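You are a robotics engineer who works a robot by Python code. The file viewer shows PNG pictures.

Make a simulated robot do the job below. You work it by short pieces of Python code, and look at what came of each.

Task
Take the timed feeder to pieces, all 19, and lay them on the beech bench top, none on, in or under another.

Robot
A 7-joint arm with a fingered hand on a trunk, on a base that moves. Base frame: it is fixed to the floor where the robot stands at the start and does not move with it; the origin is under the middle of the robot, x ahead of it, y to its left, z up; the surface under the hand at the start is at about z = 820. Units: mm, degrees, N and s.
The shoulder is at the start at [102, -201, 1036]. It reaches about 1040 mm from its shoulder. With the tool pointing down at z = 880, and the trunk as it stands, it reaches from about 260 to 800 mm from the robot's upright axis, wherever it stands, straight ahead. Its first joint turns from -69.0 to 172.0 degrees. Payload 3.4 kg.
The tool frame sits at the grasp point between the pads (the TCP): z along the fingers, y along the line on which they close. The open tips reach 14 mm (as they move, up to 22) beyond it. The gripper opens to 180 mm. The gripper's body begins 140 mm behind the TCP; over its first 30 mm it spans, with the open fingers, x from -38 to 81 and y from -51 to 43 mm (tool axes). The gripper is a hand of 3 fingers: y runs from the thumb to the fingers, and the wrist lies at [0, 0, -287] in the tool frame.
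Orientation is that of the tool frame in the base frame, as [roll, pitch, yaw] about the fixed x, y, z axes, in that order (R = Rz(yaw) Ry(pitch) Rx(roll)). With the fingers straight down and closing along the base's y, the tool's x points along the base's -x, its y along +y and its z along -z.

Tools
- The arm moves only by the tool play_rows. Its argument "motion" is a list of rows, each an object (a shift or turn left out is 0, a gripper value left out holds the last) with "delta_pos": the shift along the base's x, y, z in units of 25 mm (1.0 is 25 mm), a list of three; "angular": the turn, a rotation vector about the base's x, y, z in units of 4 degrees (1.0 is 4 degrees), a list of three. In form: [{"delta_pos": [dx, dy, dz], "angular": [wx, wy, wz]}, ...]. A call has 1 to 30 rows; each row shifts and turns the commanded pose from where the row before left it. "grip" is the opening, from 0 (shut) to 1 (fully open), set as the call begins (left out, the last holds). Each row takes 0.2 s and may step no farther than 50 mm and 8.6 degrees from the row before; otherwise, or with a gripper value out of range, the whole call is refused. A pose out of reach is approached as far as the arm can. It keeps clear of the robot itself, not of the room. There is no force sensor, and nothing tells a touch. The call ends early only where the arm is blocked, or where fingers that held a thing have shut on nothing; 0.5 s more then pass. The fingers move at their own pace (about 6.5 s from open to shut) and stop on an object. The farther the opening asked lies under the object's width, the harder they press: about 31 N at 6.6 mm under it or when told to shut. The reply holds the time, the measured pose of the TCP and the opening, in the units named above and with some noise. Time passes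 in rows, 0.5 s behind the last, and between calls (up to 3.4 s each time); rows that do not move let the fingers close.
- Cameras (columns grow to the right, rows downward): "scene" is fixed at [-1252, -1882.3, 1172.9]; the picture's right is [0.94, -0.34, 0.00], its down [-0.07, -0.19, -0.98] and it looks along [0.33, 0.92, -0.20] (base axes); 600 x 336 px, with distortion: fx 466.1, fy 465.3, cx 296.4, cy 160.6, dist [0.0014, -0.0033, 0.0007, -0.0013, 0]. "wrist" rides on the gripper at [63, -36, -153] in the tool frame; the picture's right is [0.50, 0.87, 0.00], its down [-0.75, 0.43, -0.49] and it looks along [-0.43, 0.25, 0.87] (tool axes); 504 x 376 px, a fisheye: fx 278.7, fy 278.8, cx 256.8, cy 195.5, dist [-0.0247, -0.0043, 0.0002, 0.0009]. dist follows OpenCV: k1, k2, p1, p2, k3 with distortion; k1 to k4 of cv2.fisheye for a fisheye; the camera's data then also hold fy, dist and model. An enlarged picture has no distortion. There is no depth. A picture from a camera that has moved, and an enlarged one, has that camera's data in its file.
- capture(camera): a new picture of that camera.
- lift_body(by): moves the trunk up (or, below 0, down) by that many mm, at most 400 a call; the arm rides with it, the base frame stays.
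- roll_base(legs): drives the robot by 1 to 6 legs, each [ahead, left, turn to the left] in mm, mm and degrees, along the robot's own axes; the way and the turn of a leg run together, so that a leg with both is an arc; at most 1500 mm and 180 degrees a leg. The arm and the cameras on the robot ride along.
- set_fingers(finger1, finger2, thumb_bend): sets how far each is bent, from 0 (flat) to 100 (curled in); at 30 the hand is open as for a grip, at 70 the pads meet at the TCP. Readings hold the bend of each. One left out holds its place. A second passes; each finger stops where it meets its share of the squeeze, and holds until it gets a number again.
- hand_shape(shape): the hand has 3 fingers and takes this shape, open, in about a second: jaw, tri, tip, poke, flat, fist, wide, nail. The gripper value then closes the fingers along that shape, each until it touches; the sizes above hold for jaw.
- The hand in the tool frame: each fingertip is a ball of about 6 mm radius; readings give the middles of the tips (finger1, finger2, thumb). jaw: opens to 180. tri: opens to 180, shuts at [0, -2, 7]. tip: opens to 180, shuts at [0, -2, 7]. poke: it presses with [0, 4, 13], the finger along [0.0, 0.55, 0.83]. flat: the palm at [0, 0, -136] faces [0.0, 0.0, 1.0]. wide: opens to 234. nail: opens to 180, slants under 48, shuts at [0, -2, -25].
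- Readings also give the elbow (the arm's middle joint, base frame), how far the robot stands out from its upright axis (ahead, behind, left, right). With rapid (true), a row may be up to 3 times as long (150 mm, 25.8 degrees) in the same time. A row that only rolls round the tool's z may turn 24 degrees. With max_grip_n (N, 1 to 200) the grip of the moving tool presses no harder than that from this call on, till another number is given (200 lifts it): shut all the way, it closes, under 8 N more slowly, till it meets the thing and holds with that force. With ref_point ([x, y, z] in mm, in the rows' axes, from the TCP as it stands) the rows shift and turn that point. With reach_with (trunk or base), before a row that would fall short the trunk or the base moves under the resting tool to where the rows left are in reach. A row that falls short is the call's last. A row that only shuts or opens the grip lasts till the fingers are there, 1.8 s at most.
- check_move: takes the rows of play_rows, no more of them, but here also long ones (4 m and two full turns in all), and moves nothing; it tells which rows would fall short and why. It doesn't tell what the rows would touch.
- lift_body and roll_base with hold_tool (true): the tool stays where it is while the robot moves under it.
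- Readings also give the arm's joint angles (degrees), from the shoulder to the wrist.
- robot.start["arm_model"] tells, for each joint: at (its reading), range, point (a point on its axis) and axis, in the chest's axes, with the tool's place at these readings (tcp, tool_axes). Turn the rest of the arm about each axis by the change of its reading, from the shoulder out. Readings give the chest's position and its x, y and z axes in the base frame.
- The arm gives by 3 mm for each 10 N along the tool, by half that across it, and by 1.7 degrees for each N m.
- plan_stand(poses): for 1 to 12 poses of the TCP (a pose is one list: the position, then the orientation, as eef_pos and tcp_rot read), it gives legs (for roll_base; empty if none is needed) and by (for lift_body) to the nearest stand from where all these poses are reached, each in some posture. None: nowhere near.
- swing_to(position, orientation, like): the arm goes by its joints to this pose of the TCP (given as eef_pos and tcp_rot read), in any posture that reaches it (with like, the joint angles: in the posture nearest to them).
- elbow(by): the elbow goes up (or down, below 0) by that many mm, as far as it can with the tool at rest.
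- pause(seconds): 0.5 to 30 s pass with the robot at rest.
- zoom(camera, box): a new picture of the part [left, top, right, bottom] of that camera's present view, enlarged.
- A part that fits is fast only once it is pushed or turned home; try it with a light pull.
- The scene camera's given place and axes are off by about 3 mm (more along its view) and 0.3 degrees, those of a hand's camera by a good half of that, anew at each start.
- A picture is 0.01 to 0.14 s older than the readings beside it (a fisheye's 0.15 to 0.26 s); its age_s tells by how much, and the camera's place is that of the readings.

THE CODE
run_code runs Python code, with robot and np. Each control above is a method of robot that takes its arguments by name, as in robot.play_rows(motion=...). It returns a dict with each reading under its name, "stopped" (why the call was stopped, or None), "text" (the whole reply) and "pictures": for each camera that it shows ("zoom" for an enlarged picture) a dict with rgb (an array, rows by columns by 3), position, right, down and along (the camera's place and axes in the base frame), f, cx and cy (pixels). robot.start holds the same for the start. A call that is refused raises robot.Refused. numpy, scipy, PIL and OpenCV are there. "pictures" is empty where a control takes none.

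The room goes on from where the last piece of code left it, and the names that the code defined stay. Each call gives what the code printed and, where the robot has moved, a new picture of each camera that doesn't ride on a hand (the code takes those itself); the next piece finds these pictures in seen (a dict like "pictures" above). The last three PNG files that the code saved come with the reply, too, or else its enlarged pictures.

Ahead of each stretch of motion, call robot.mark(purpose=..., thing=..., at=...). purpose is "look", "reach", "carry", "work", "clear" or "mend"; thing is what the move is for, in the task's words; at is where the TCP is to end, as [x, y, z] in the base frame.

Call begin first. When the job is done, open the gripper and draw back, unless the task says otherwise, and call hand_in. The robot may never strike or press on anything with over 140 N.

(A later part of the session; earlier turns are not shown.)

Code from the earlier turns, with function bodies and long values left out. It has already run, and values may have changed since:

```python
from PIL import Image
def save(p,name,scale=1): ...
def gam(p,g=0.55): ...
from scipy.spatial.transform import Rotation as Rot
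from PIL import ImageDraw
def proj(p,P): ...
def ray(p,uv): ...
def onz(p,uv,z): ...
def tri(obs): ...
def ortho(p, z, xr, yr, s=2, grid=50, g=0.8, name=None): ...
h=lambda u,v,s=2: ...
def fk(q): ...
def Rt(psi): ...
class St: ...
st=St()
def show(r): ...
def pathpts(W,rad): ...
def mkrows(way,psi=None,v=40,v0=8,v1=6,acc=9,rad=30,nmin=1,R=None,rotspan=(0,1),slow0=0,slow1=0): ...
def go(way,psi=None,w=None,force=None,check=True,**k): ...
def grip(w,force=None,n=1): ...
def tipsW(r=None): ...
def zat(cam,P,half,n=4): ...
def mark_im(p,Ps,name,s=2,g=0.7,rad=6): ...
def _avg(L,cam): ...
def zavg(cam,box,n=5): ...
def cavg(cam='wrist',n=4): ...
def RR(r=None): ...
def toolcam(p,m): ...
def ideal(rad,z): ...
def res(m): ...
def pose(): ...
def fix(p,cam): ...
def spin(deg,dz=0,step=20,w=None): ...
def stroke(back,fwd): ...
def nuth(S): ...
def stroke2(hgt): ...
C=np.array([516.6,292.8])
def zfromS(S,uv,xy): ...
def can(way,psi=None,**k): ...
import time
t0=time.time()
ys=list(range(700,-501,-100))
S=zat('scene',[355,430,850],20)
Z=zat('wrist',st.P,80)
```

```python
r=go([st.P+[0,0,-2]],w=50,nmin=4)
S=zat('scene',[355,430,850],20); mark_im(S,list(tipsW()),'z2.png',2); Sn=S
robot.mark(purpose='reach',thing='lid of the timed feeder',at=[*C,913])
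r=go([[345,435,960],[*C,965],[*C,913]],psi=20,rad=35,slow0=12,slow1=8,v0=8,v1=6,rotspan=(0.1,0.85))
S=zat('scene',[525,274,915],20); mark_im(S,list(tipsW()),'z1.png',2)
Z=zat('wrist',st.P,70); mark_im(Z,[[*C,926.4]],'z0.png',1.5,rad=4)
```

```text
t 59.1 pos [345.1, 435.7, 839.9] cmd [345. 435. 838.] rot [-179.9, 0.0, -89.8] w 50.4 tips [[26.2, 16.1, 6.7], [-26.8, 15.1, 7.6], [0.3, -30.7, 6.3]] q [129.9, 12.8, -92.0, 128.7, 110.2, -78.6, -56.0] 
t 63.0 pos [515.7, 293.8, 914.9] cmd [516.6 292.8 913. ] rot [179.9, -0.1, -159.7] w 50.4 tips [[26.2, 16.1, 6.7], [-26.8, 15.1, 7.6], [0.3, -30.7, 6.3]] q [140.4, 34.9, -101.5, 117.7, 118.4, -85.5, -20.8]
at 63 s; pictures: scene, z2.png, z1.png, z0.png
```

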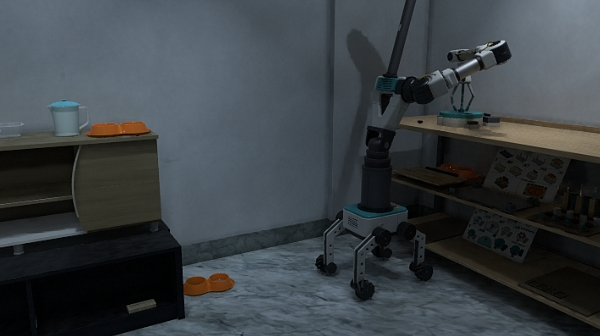

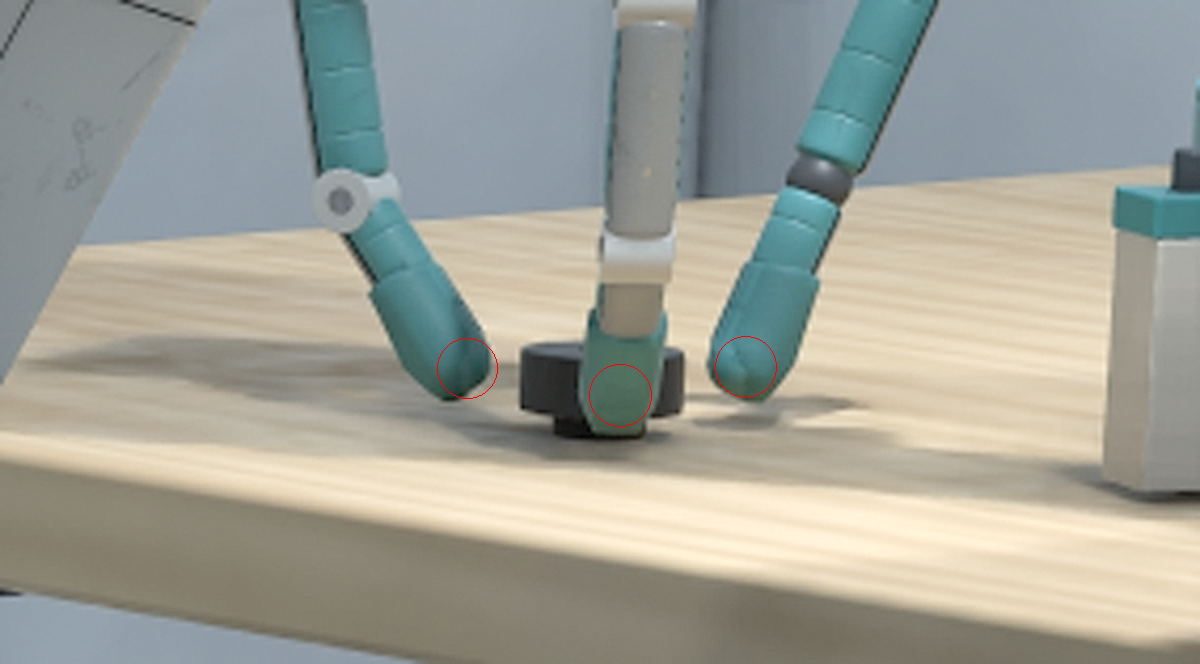

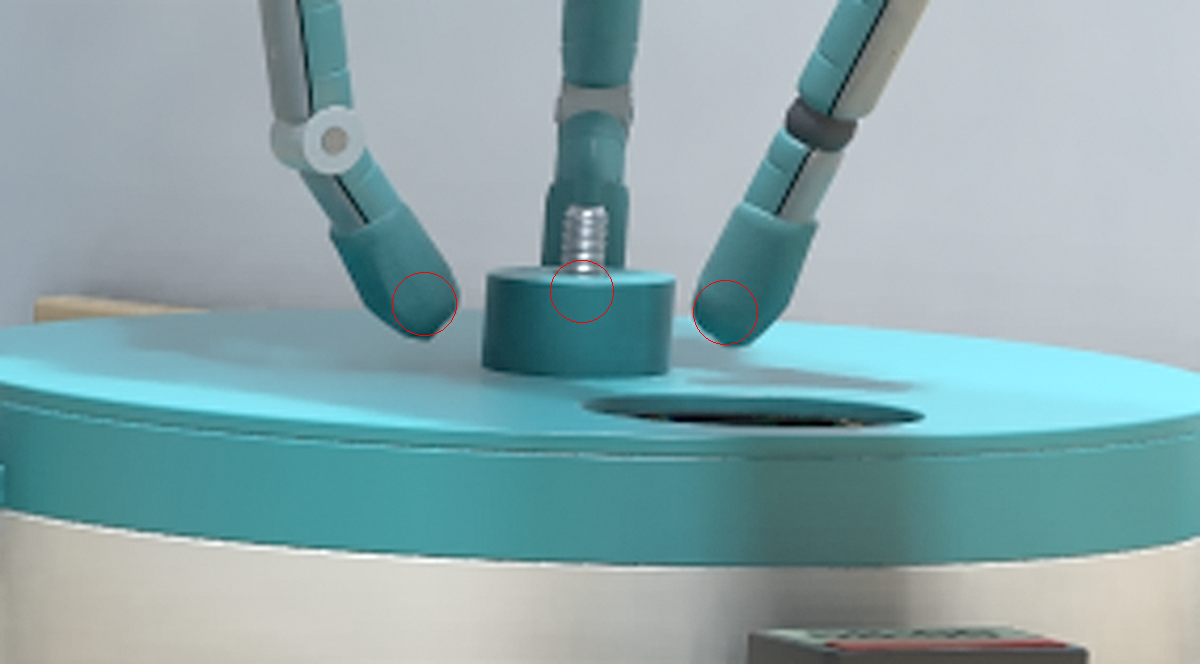

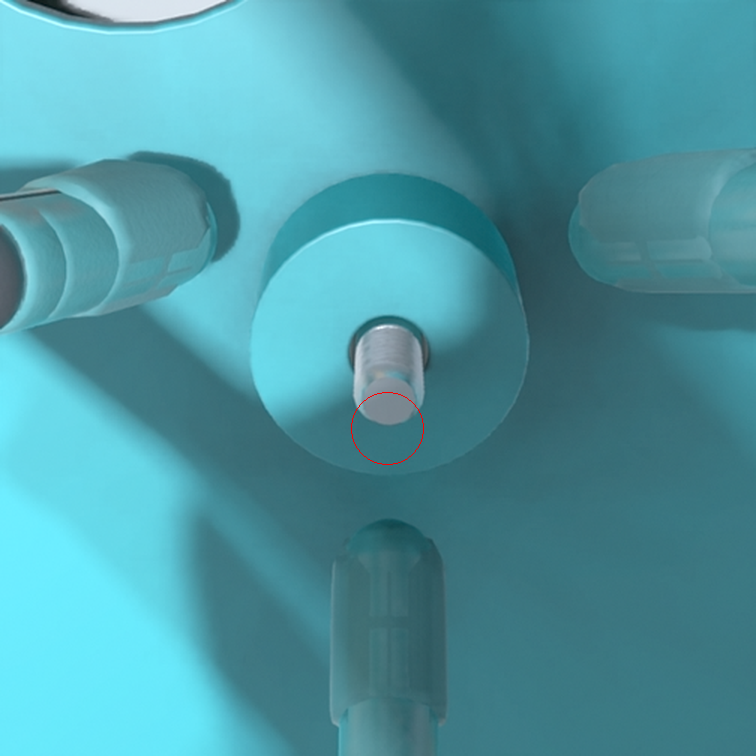

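```python
def sync(k=0.6): st.P=st.P+k*(np.array(st.r['eef_pos'])-st.P)
print(zfromS(Sn,h(601,433),[345,435]))
sync()
r=go([[*C,912]],w=0,force=25,nmin=5)
robot.mark(purpose='carry',thing='lid of the timed feeder',at=[520,570,861])
r=go([[*C,960]],v=8,v0=3,acc=2,v1=6)
S=zat('scene',[525,274,915],40); mark_im(S,[],'z1.png',2)
Z=cavg(); mark_im(Z,[],'z0.png',2)
```

```text
[343.5 436.  821.9]
t 65.2 pos [517.3, 292.3, 912.0] cmd [516.6 292.8 912. ] rot [179.8, -0.1, -159.7] w 31.7 tips [[17.7, 11.0, 7.2], [-17.3, 10.2, 7.5], [-0.5, -19.4, 6.3]] q [140.1, 35.2, -101.5, 117.9, 118.1, -85.3, -20.8] 
t 67.1 pos [516.8, 292.0, 959.9] cmd [516.6 292.8 960. ] rot [179.9, -0.1, -159.7] w 31.8 tips [[17.4, 10.5, 7.7], [-17.3, 10.2, 7.5], [0.0, -19.3, 4.7]] q [143.6, 34.2, -99.1, 113.7, 122.7, -89.6, -22.7]
at 67 s; pictures: scene, z1.png, z0.png
```

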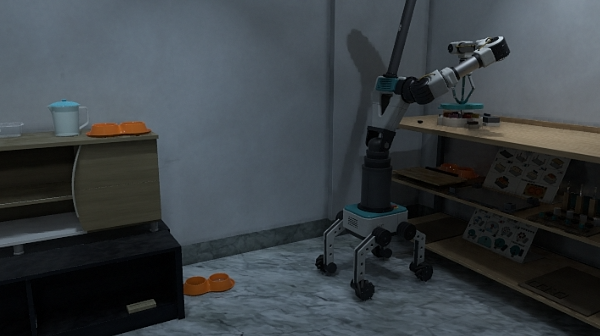

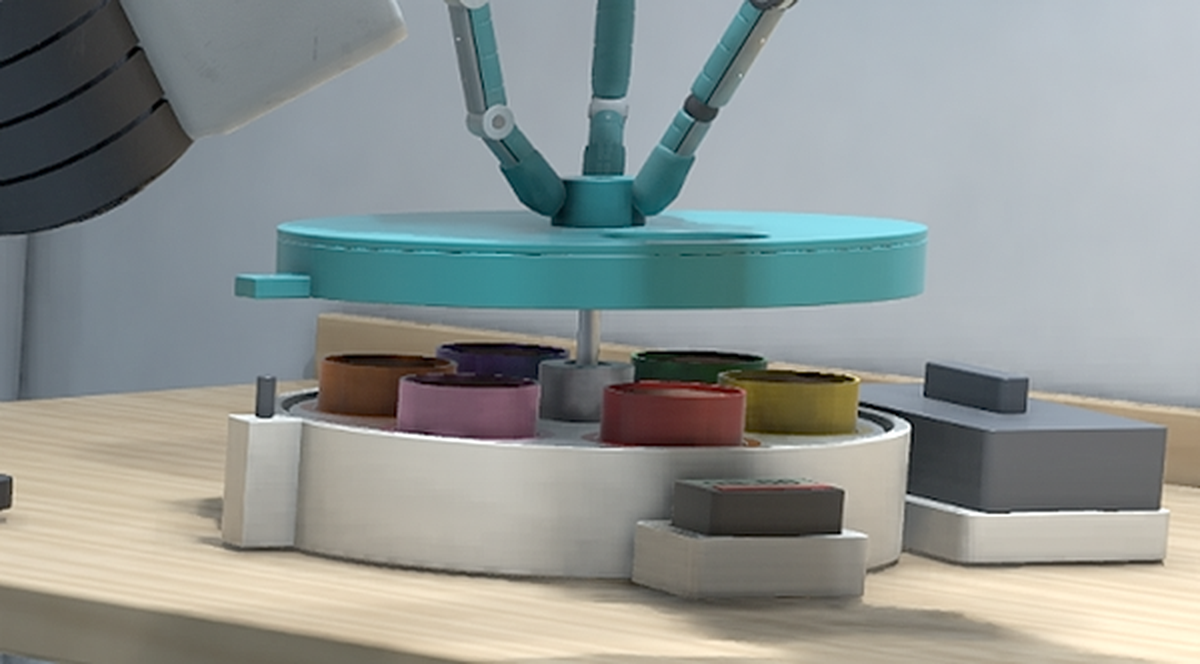

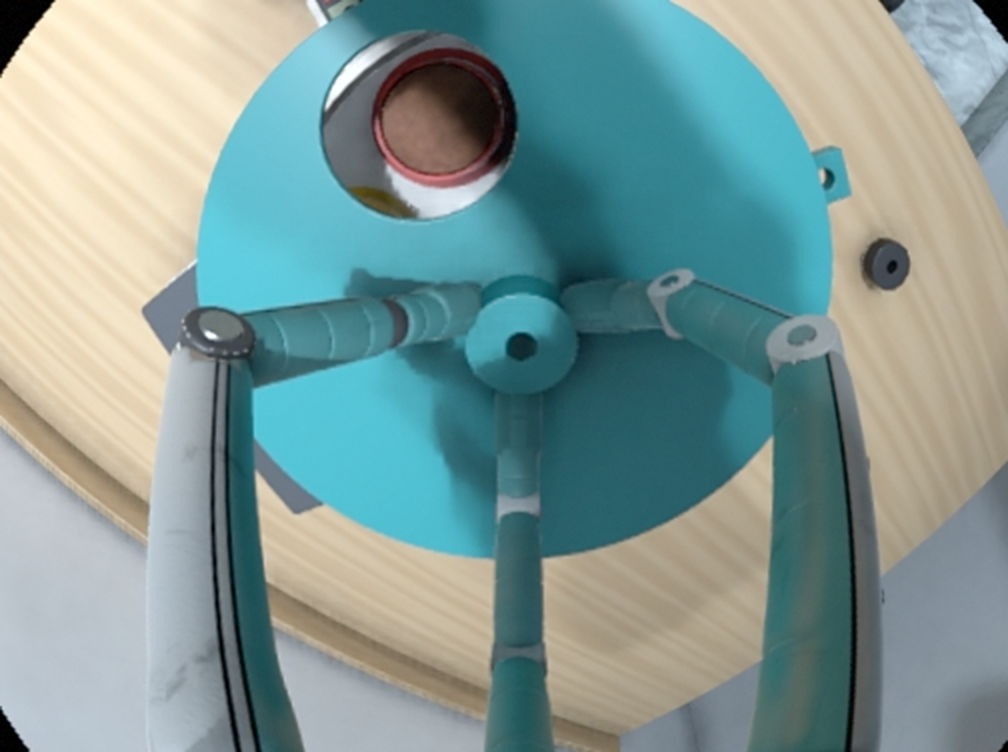

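```python
r=go([[*C,1000],[505,570,1000],[505,570,860]],psi=20,rad=22,v=30,acc=6,slow1=8,v1=4)
S=zat('scene',[505,570,880],40); mark_im(S,[],'z1.png',2)
Z=cavg(); mark_im(Z,[],'z0.png',2)
```

```text
t 71.4 pos [505.5, 570.2, 861.4] cmd [505. 570. 860.] rot [179.8, -0.1, -159.7] w 31.7 tips [[16.6, 10.9, 5.7], [-17.1, 11.0, 6.9], [0.1, -18.4, 5.7]] q [132.2, -5.5, -102.0, 82.5, 117.8, -80.2, -16.7]
at 71 s; pictures: scene, z1.png, z0.png
```

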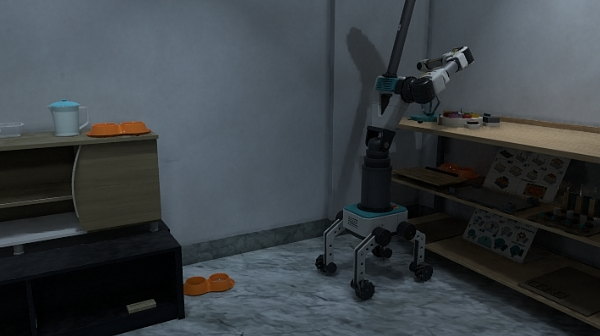

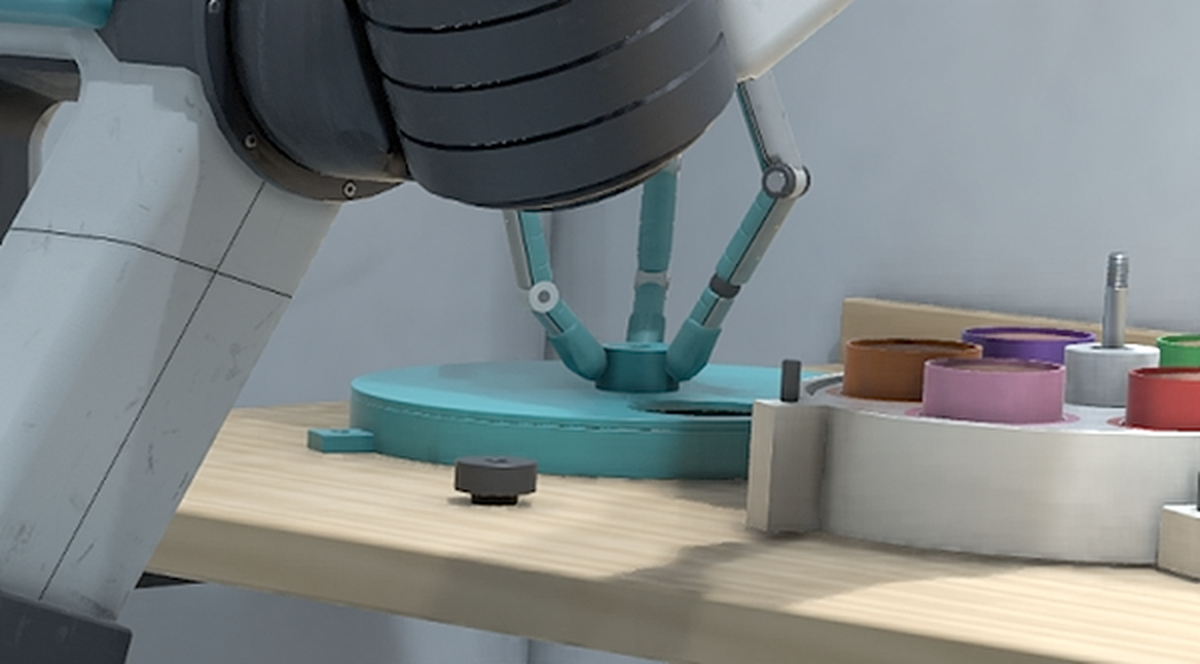

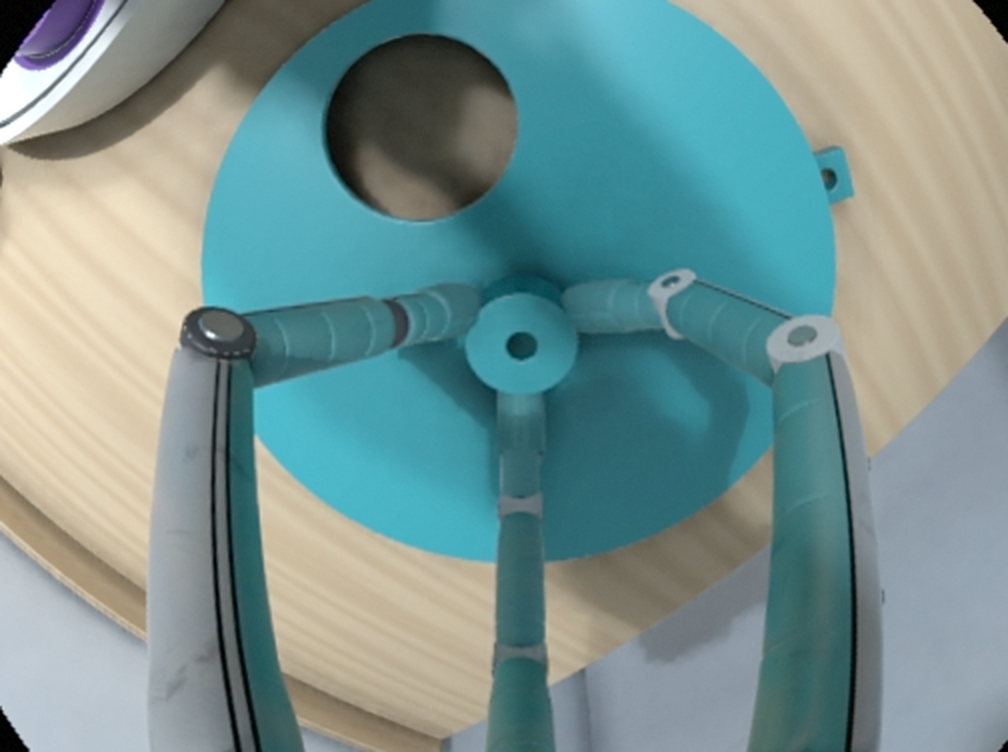

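```python
def go(way,psi=None,w=None,force=None,check=True,pre=0,post=0,**k):
    rows,P1,R1=mkrows(way,psi,**k)
    if check:
        m=int(np.ceil(len(rows)/30))
        rr=[{'delta_pos':list(np.sum([x['delta_pos'] for x in rows[i:i+m]],0)),'angular':list(np.sum([x['angular'] for x in rows[i:i+m]],0))} for i in range(0,len(rows),m)]
        t=robot.check_move(motion=rr)['text']
        if not t.startswith('every row is in reach'): raise RuntimeError(t)
    z0=[{'delta_pos':[0,0,0]}]; rows=z0*pre+rows+z0*post
    for i in range(0,len(rows),30):
        kw={}
        if i==0 and w is not None: kw['grip']=w/180
        if i==0 and force is not None: kw['max_grip_n']=force
        r=robot.play_rows(motion=rows[i:i+30],**kw); st.r=r
        if r['stopped']:
            st.P=np.array(r['eef_pos'],float); st.R=Rot.from_euler('xyz',r['tcp_rot'],degrees=True); print(r['text']); raise RuntimeError('stopped')
    st.P=P1; st.R=R1; show(r); return r
robot.mark(purpose='clear',thing='lid of the timed feeder',at=[505,570,860])
grip(62); sync(0.5)
robot.mark(purpose='reach',thing='purple cup of the timed feeder',at=[533,363,888])
r=go([[505,570,955],[533,363,965]],psi=7,rad=50,slow0=10,post=1)
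W2=cavg(); Z6=zat('wrist',[*C,890],140); mark_im(Z6,[],'z0.png',2)
ortho(W2,890,(380,730),(110,430),3,20,name='o0.png')
S6=zat('scene',[525,274,885],32); mark_im(S6,[],'z1.png',2.5)
```

```text
t 72.8 pos [504.8, 569.8, 861.2] cmd [505. 570. 860.] rot [179.9, -0.1, -159.7] w 62.1 tips [[31.6, 19.0, 6.8], [-31.6, 17.9, 7.3], [-0.2, -37.4, 7.4]] q [132.1, -5.6, -102.0, 82.4, 117.7, -80.3, -16.7] 
t 75.7 pos [535.4, 364.6, 967.4] cmd [533. 363. 965.] rot [179.9, 0.3, -172.9] w 63.1 tips [[31.6, 19.0, 6.8], [-31.6, 17.9, 7.3], [-0.2, -37.4, 7.4]] q [144.2, 22.9, -101.4, 102.9, 124.2, -87.1, -10.8]
at 76 s; pictures: scene, z0.png, o0.png, z1.png
```

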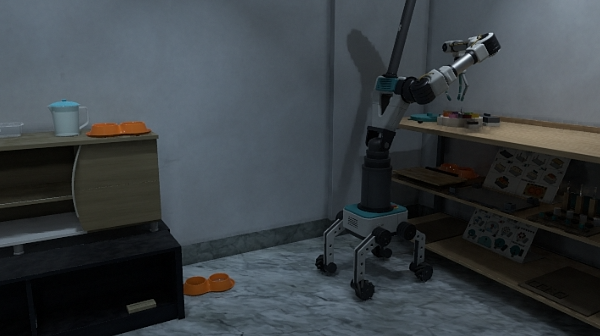

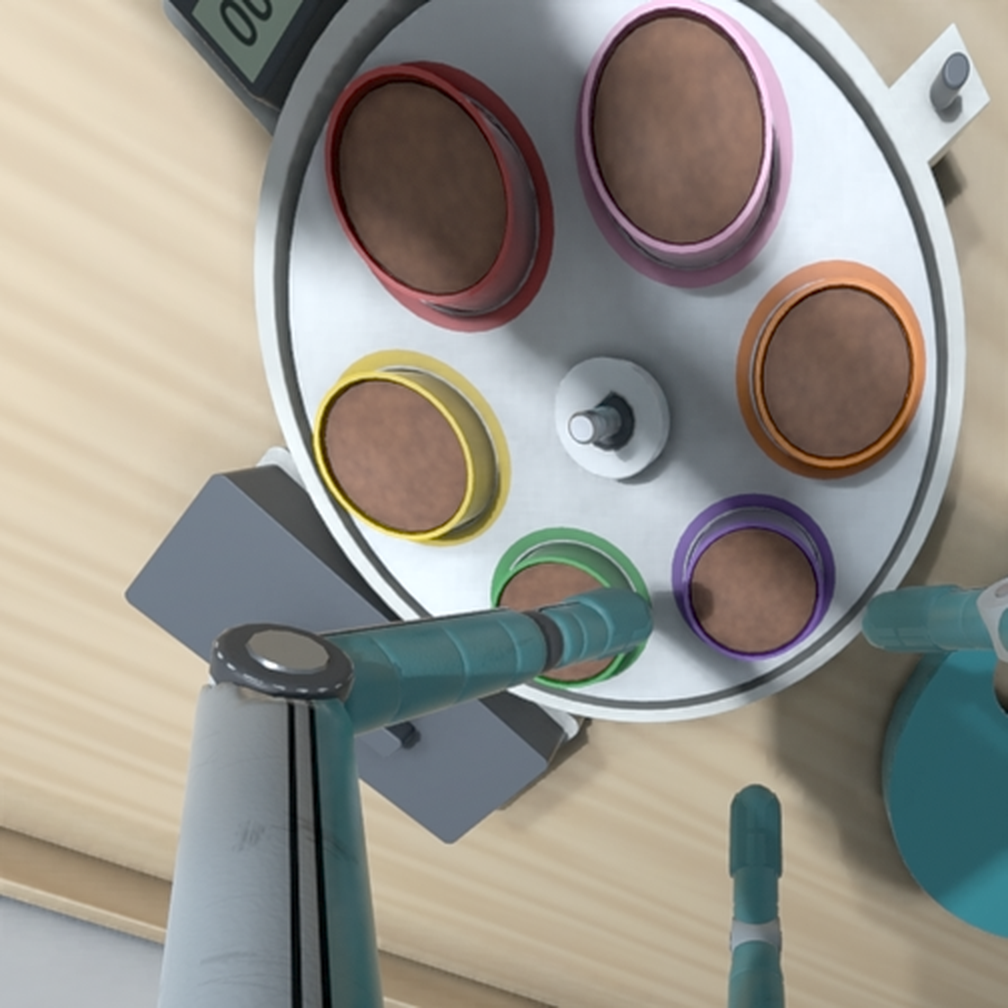

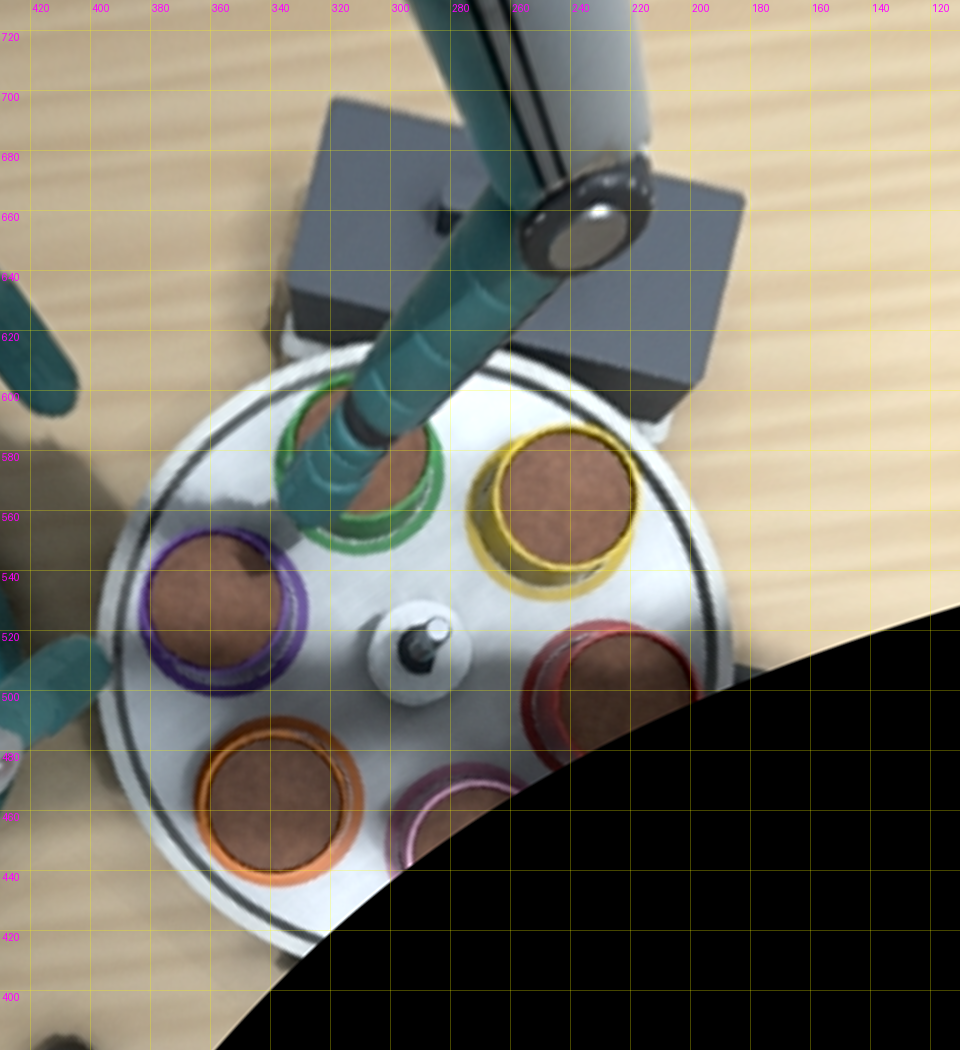

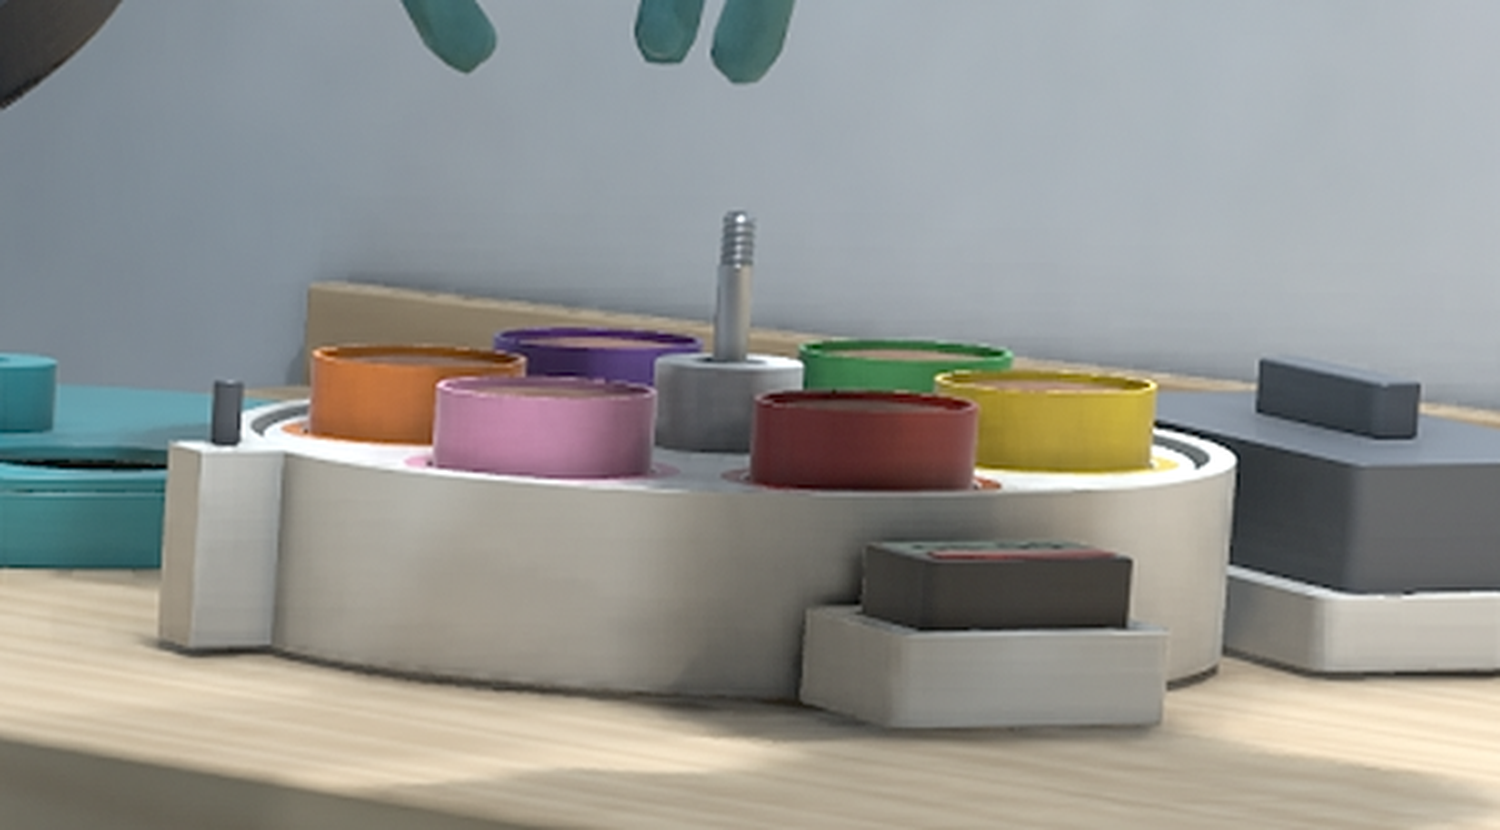

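```python
print('hub top',zfromS(S6,h(731,360,2.5),C),'stud',zfromS(S6,h(738,211,2.5),C))
for n,uv,a in [('red',(867,400),-103),('pink',(546,385),197),('orange',(419,353),137),('yellow',(1046,380),-43),('green',(906,349),17),('purple',(598,337),77)]:
    print(n,zfromS(S6,h(*uv,2.5),C+70*np.array([np.cos(np.radians(a)),np.sin(np.radians(a))])))
print(onz(Z6,h(581,428),926.4),onz(Z6,h(612,417),890))
print(robot.capture(camera='wrist')['pictures']['wrist']['position']-st.R.apply([63,-36.4,-153]))
im=ortho(Z6,890,(390,640),(170,420),4,10,name='o0.png')
```

```text
hub top [516.2 293.1 890.3] stud [515.6 293.6 926.4]
red [500.6 224.8 888.3]
pink [447.5 274.  888.8]
orange [463.1 342.3 889.1]
yellow [568.8 244.2 888.5]
green [584.3 312.6 888.6]
purple [531.3 361.8 888.7]
[513.8 290.  926.4] [512.1 290.6 890. ]
[535.6 363.1 966. ]
at 76 s; pictures: o0.png
```

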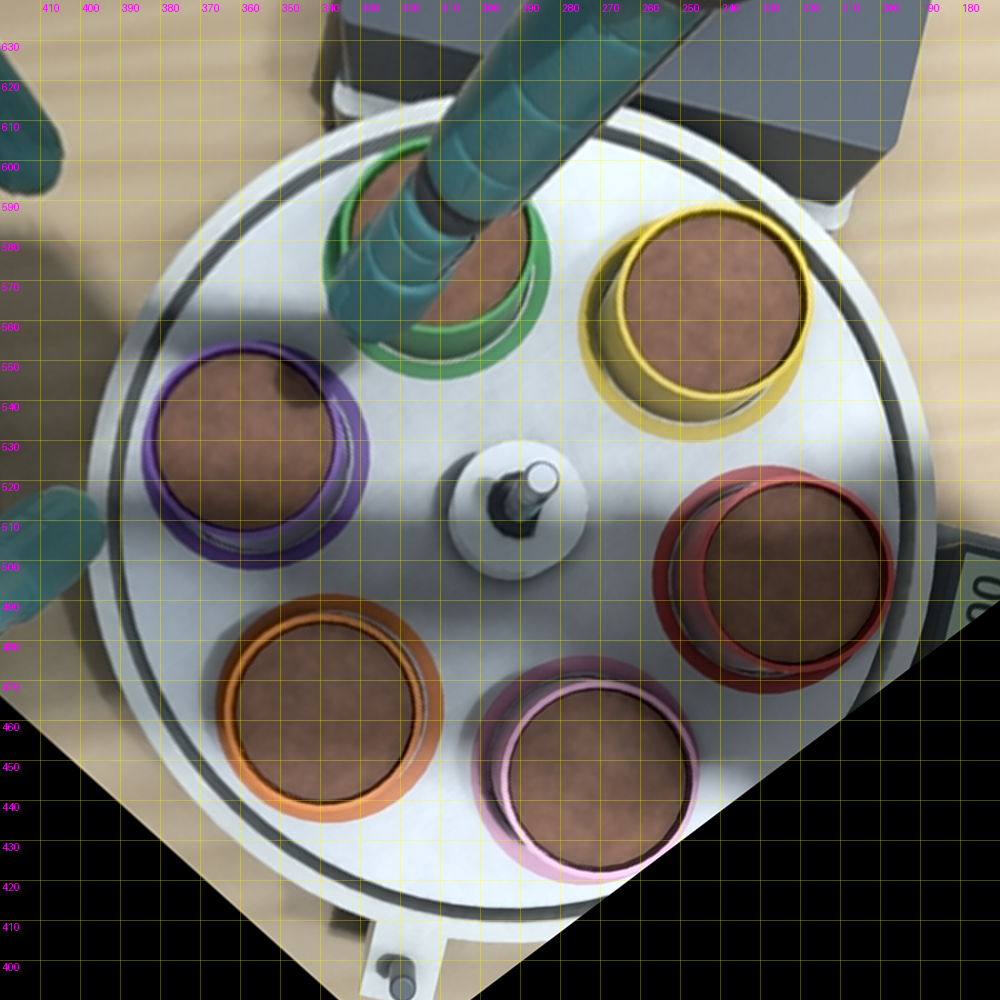

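```python
C=np.array([516.0,292.3])
cupang={'purple':76.5,'orange':136.5,'pink':196.5,'red':-103.5,'yellow':-43.5,'green':16.5}
cup={n:C+71*np.array([np.cos(np.radians(a)),np.sin(np.radians(a))]) for n,a in cupang.items()}
sync(0.7)
r=go([[*cup['purple'],935],[*cup['purple'],887]],psi=7,v=20,v1=5,post=1)
def circ_im(p,circs,name,s=1.5,g=0.7,polys=()):
    im=Image.fromarray(gam(p,g)['rgb']); im=im.resize((int(im.width*s),int(im.height*s)),Image.LANCZOS); d=ImageDraw.Draw(im)
    a=np.linspace(0,2*np.pi,60)
    for P,rad in circs:
        uv=(proj(p,np.array(P)+rad*np.stack([np.cos(a),np.sin(a),0*a],1))+.5)*s-.5; d.line([tuple(x) for x in uv],fill=(255,0,0))
    for Q in polys:
        uv=(proj(p,np.array(list(Q)+[Q[0]]))+.5)*s-.5; d.line([tuple(x) for x in uv],fill=(255,0,0))
    im.save(name)
Z=zat('wrist',st.P,90); circ_im(Z,[([*cup['purple'],888.7],25)],'z0.png',2)
S=zat('scene',[525,274,885],32); mark_im(S,list(tipsW()),'z1.png',2)
```

```text
t 77.4 pos [530.7, 361.0, 885.6] cmd [532.6 361.3 887. ] rot [-179.9, 0.1, -172.9] w 63.1 tips [[31.6, 19.0, 6.8], [-31.6, 17.9, 7.3], [-0.2, -37.4, 7.4]] q [139.5, 24.0, -106.4, 110.4, 117.9, -79.0, -7.1]
at 77 s; pictures: scene, z0.png, z1.png
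```

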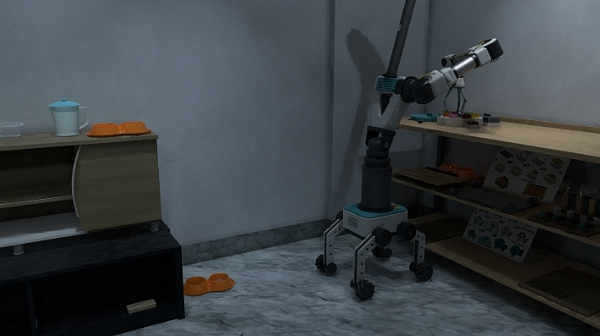

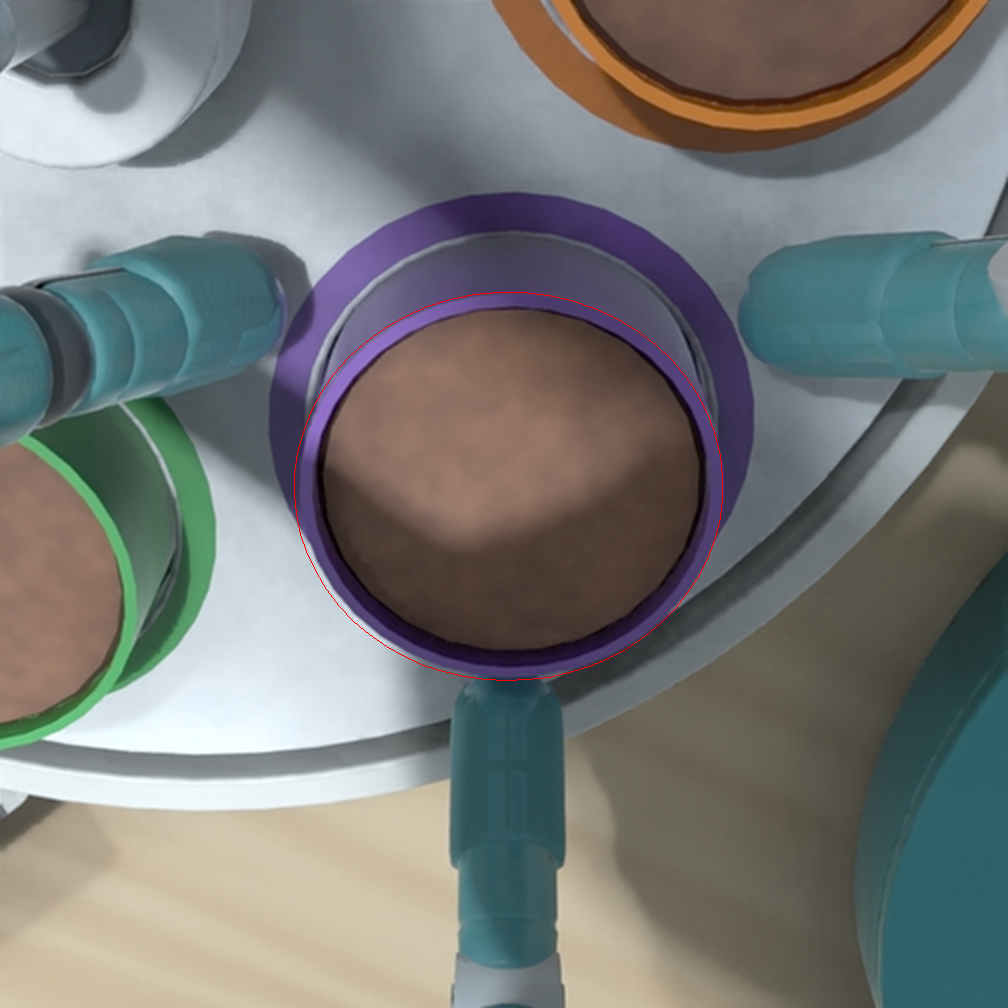

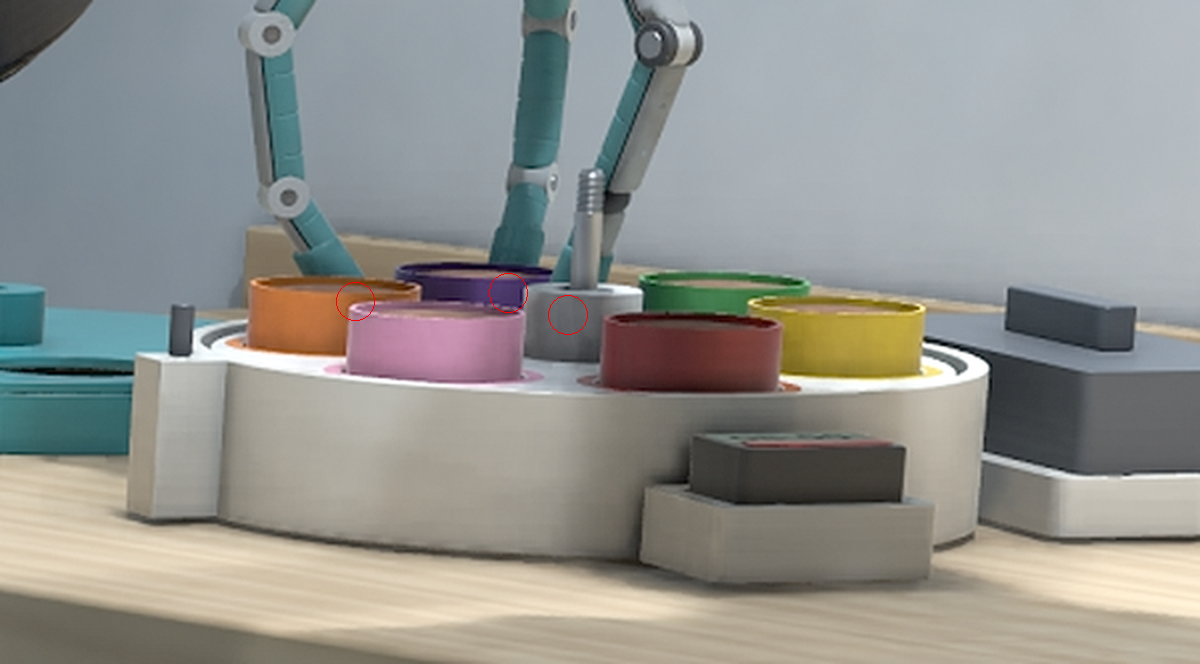

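```python
sync(0.45)
r=go([[*cup['purple'],887]],w=0,force=10,nmin=4)
robot.mark(purpose='carry',thing='purple cup of the timed feeder',at=[560,-125,850])
r=go([[*cup['purple'],945]],v=16,v0=4,acc=4,slow0=10,v1=12)
S=zat('scene',[525,274,905],32); mark_im(S,list(tipsW()),'z1.png',2)
```

```text
t 79.4 pos [533.4, 361.4, 886.9] cmd [532.6 361.3 887. ] rot [-179.9, 0.1, -172.9] w 46.3 tips [[25.1, 14.1, 6.8], [-25.5, 15.0, 7.4], [-0.2, -26.7, 6.2]] q [139.5, 24.1, -106.4, 110.3, 117.8, -79.1, -7.3] 
t 81.4 pos [531.7, 360.4, 945.7] cmd [532.6 361.3 945. ] rot [-179.9, 0.1, -172.9] w 46.4 tips [[25.1, 14.1, 6.8], [-25.5, 15.0, 7.4], [-0.2, -26.7, 6.2]] q [143.4, 23.8, -103.0, 105.8, 123.0, -84.7, -9.9]
at 81 s; pictures: scene, z1.png
```

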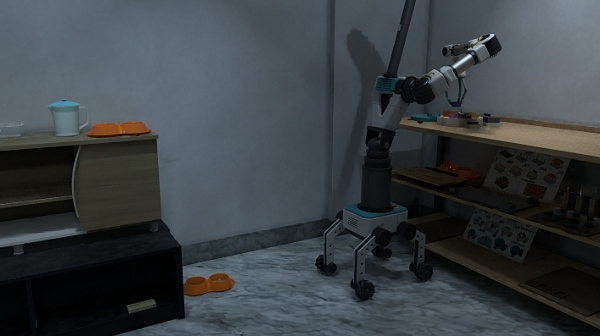

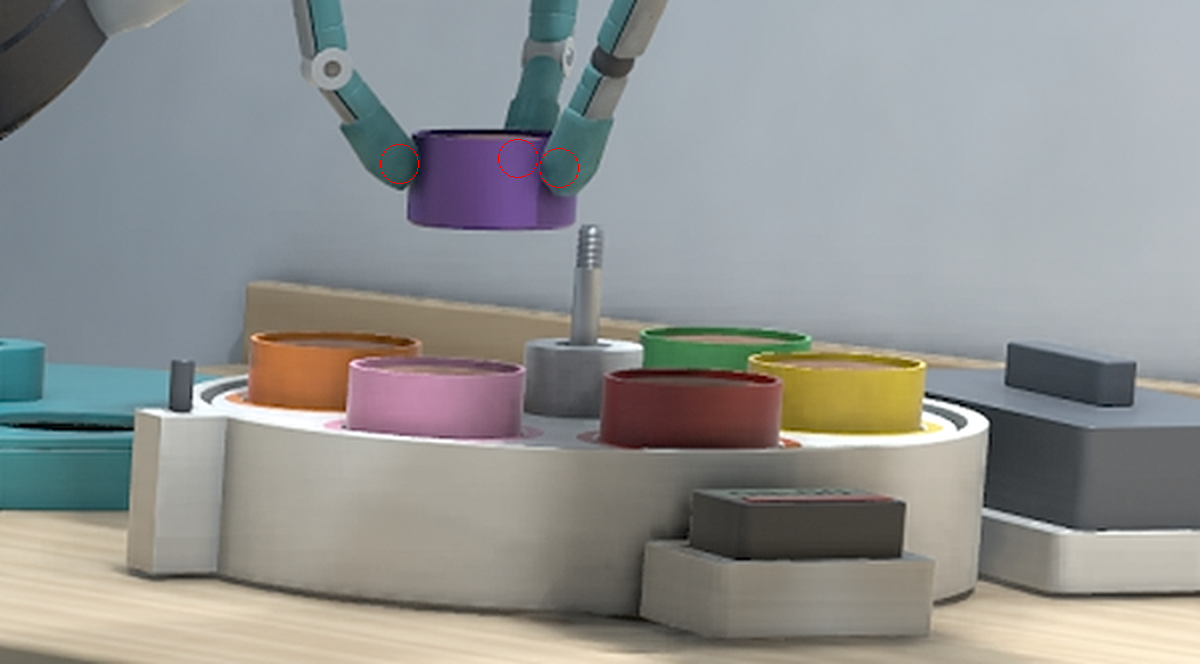

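```python
place={'purple':(580,-140),'orange':(495,-140),'pink':(490,-55),'red':(485,30),'yellow':(570,30),'green':(575,-55)}
for n,p_ in place.items(): print(n,can([[*cup['purple'],985],[*p_,960],[*p_,845.5]],17)[:200].split('\n')[0])
p_=place['purple']
robot.mark(purpose='carry',thing='purple cup of the timed feeder',at=[*p_,845.5])
r=go([[*cup['purple'],980],[*p_,950],[*p_,845]],psi=17,rad=40,v0=12,slow1=6,v1=4)
S=zat('scene',[*p_,850],20); mark_im(S,list(tipsW()),'z1.png',2)
Z=cavg(); mark_im(Z,[],'z0.png',1.5)
```

```text
purple every row is in reach
orange would fall short: row 15 (row 15: joint 1, 6 at its end (1 is at the shoulder); short by 34.0 mm and 1.0 degrees; another posture of the arm reaches the last pose; with reach_with the robot looks for 
pink every row is in reach
red every row is in reach
yellow every row is in reach
green every row is in reach
t 85.7 pos [580.2, -139.0, 846.2] cmd [ 580. -140.  845.] rot [-179.9, 0.1, -162.8] w 47.0 tips [[23.6, 12.6, 6.0], [-26.4, 14.1, 6.7], [-0.2, -27.3, 6.2]] q [139.3, 82.9, -110.4, 111.2, 97.8, -100.1, -68.2]
at 86 s; pictures: scene, z1.png, z0.png
```

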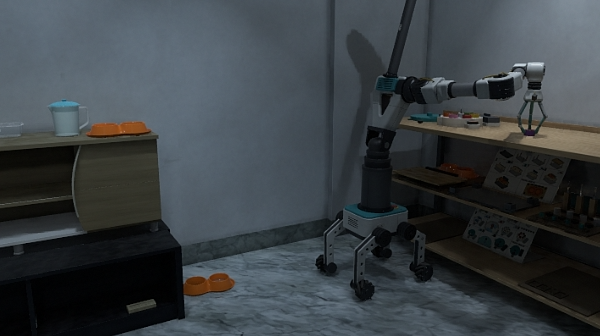

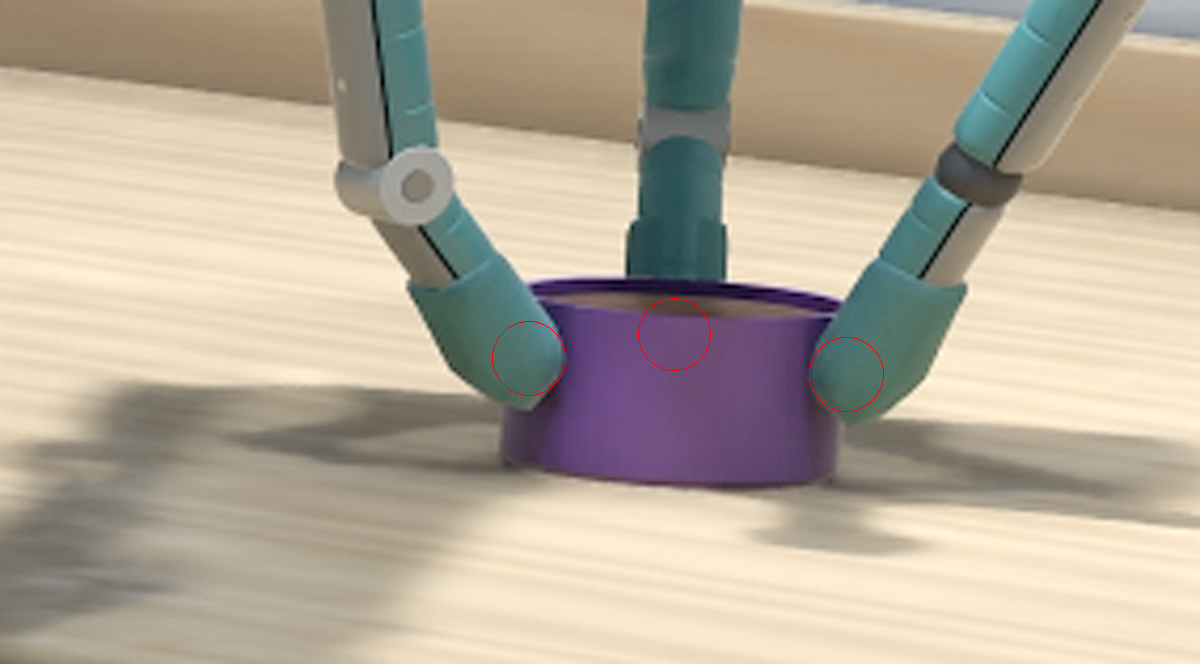

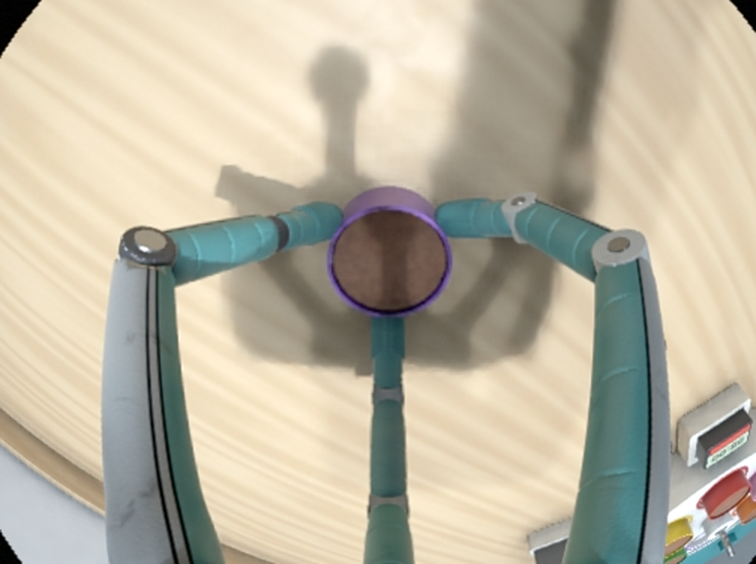

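```python
cpsi={'red':27,'green':27,'orange':27,'yellow':7,'pink':7}
def release(thing,w):
    robot.mark(purpose='clear',thing=thing+' of the timed feeder',at=[float(x) for x in st.P]); grip(w); sync(0.3)
def tocup(n,zt=945,z0=905):
    robot.mark(purpose='reach',thing=n+' cup of the timed feeder',at=[*cup[n],887])
    go([[*st.P[:2],z0],[*cup[n],zt],[*cup[n],887]],psi=cpsi[n],rad=28,v0=10,slow0=10,slow1=14,v1=7,rotspan=(0.1,0.85))
    Z=zat('wrist',st.P,90,2); circ_im(Z,[([*cup[n],888.7],25)],'c_%s.png'%n,1.3)
def takecup(n,zt,z1,psi):
    sync(0.3)
    r=go([[*cup[n],887]],w=0,force=10,nmin=4,check=False)
    assert 42<r['grip_width']<52
    p_=place[n]
    robot.mark(purpose='carry',thing=n+' cup of the timed feeder',at=[*p_,845])
    r=go([[*cup[n],zt],[*p_,z1],[*p_,845]],psi=psi,rad=28,v0=5,slow0=10,slow1=6,v1=4,rotspan=(0.15,0.85))
    assert 42<r['grip_width']<52
release('purple cup',62)
tocup('red')
print(can([[*cup['red'],945],[*place['red'],895],[*place['red'],845]],17))
```

```text
t 86.8 pos [579.8, -139.8, 842.9] cmd [ 580. -140.  845.] rot [-179.9, 0.1, -162.7] w 61.8 tips [[31.8, 17.8, 6.8], [-32.1, 17.6, 6.8], [0.5, -37.0, 7.3]] q [139.2, 82.9, -110.5, 111.2, 97.6, -99.9, -68.3] 
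t 90.9 pos [498.6, 219.7, 886.2] cmd [499.4 223.3 887. ] rot [-179.8, -0.1, -153.0] w 61.8 tips [[33.3, 19.8, 7.2], [-32.1, 17.6, 6.8], [0.5, -37.0, 7.3]] q [142.8, 46.1, -106.4, 128.0, 116.0, -84.0, -29.4] 
every row is in reach
fingertips at the last pose, as now bent (base frame): [[448.0, 38.0, 838.0], [510.0, 55.0, 838.0], [495.0, -7.0, 838.0]]
at 91 s; pictures: scene, c_red.png
```

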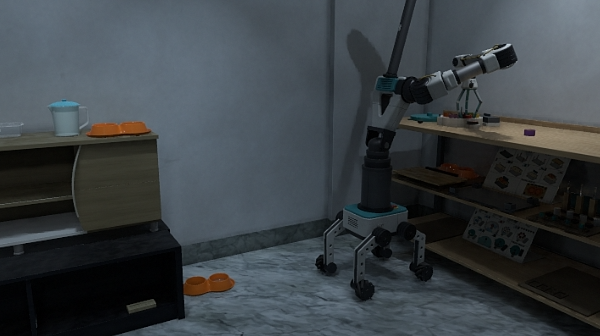

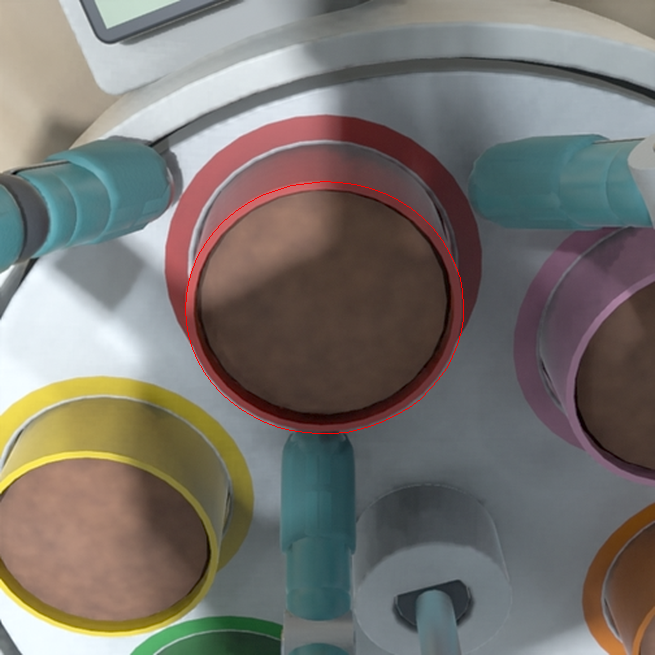

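```python
place.update({'red':(497,-140),'yellow':(575,-55),'pink':(490,-55),'green':(570,30),'orange':(485,30)})
t=can([[*cup['red'],945],[*place['red'],890],[*place['red'],845]],10); print(t)
assert t.startswith('every')
takecup('red',945,890,10)
S=zat('scene',st.P,20); mark_im(S,[],'z1.png',1)
release('red cup',62)
tocup('yellow',z0=895)
```

```text
every row is in reach
fingertips at the last pose, as now bent (base frame): [[461.0, -128.0, 838.0], [524.0, -118.0, 838.0], [503.0, -177.0, 838.0]]
t 93.0 pos [497.5, 223.4, 887.2] cmd [499.4 223.3 887. ] rot [-179.8, -0.1, -153.0] w 44.6 tips [[25.3, 13.9, 7.2], [-25.8, 14.3, 6.3], [-0.3, -26.7, 6.4]] q [142.7, 45.7, -106.2, 127.9, 116.2, -84.0, -29.1] 
t 97.0 pos [497.2, -139.3, 847.1] cmd [ 497. -140.  845.] rot [180.0, 0.0, -169.8] w 44.6 tips [[25.3, 13.9, 7.2], [-25.8, 14.3, 6.3], [-0.3, -26.7, 6.4]] q [144.4, 94.3, -109.1, 125.5, 98.8, -107.1, -56.5] 
t 98.2 pos [496.8, -139.8, 844.0] cmd [ 497. -140.  845.] rot [180.0, -0.1, -169.8] w 62.5 tips [[32.5, 18.6, 7.3], [-32.4, 19.3, 7.2], [-0.4, -37.2, 6.8]] q [144.3, 94.4, -109.1, 125.6, 98.7, -107.1, -56.5] 
t 102.3 pos [568.5, 242.6, 889.9] cmd [567.5 243.4 887. ] rot [-179.8, -0.2, -173.0] w 62.5 tips [[32.5, 18.6, 7.3], [-32.4, 19.3, 7.2], [-0.4, -37.2, 6.8]] q [137.3, 40.1, -104.9, 114.3, 113.6, -86.3, -15.9]
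at 102 s; pictures: scene, z1.png, c_yellow.png
```

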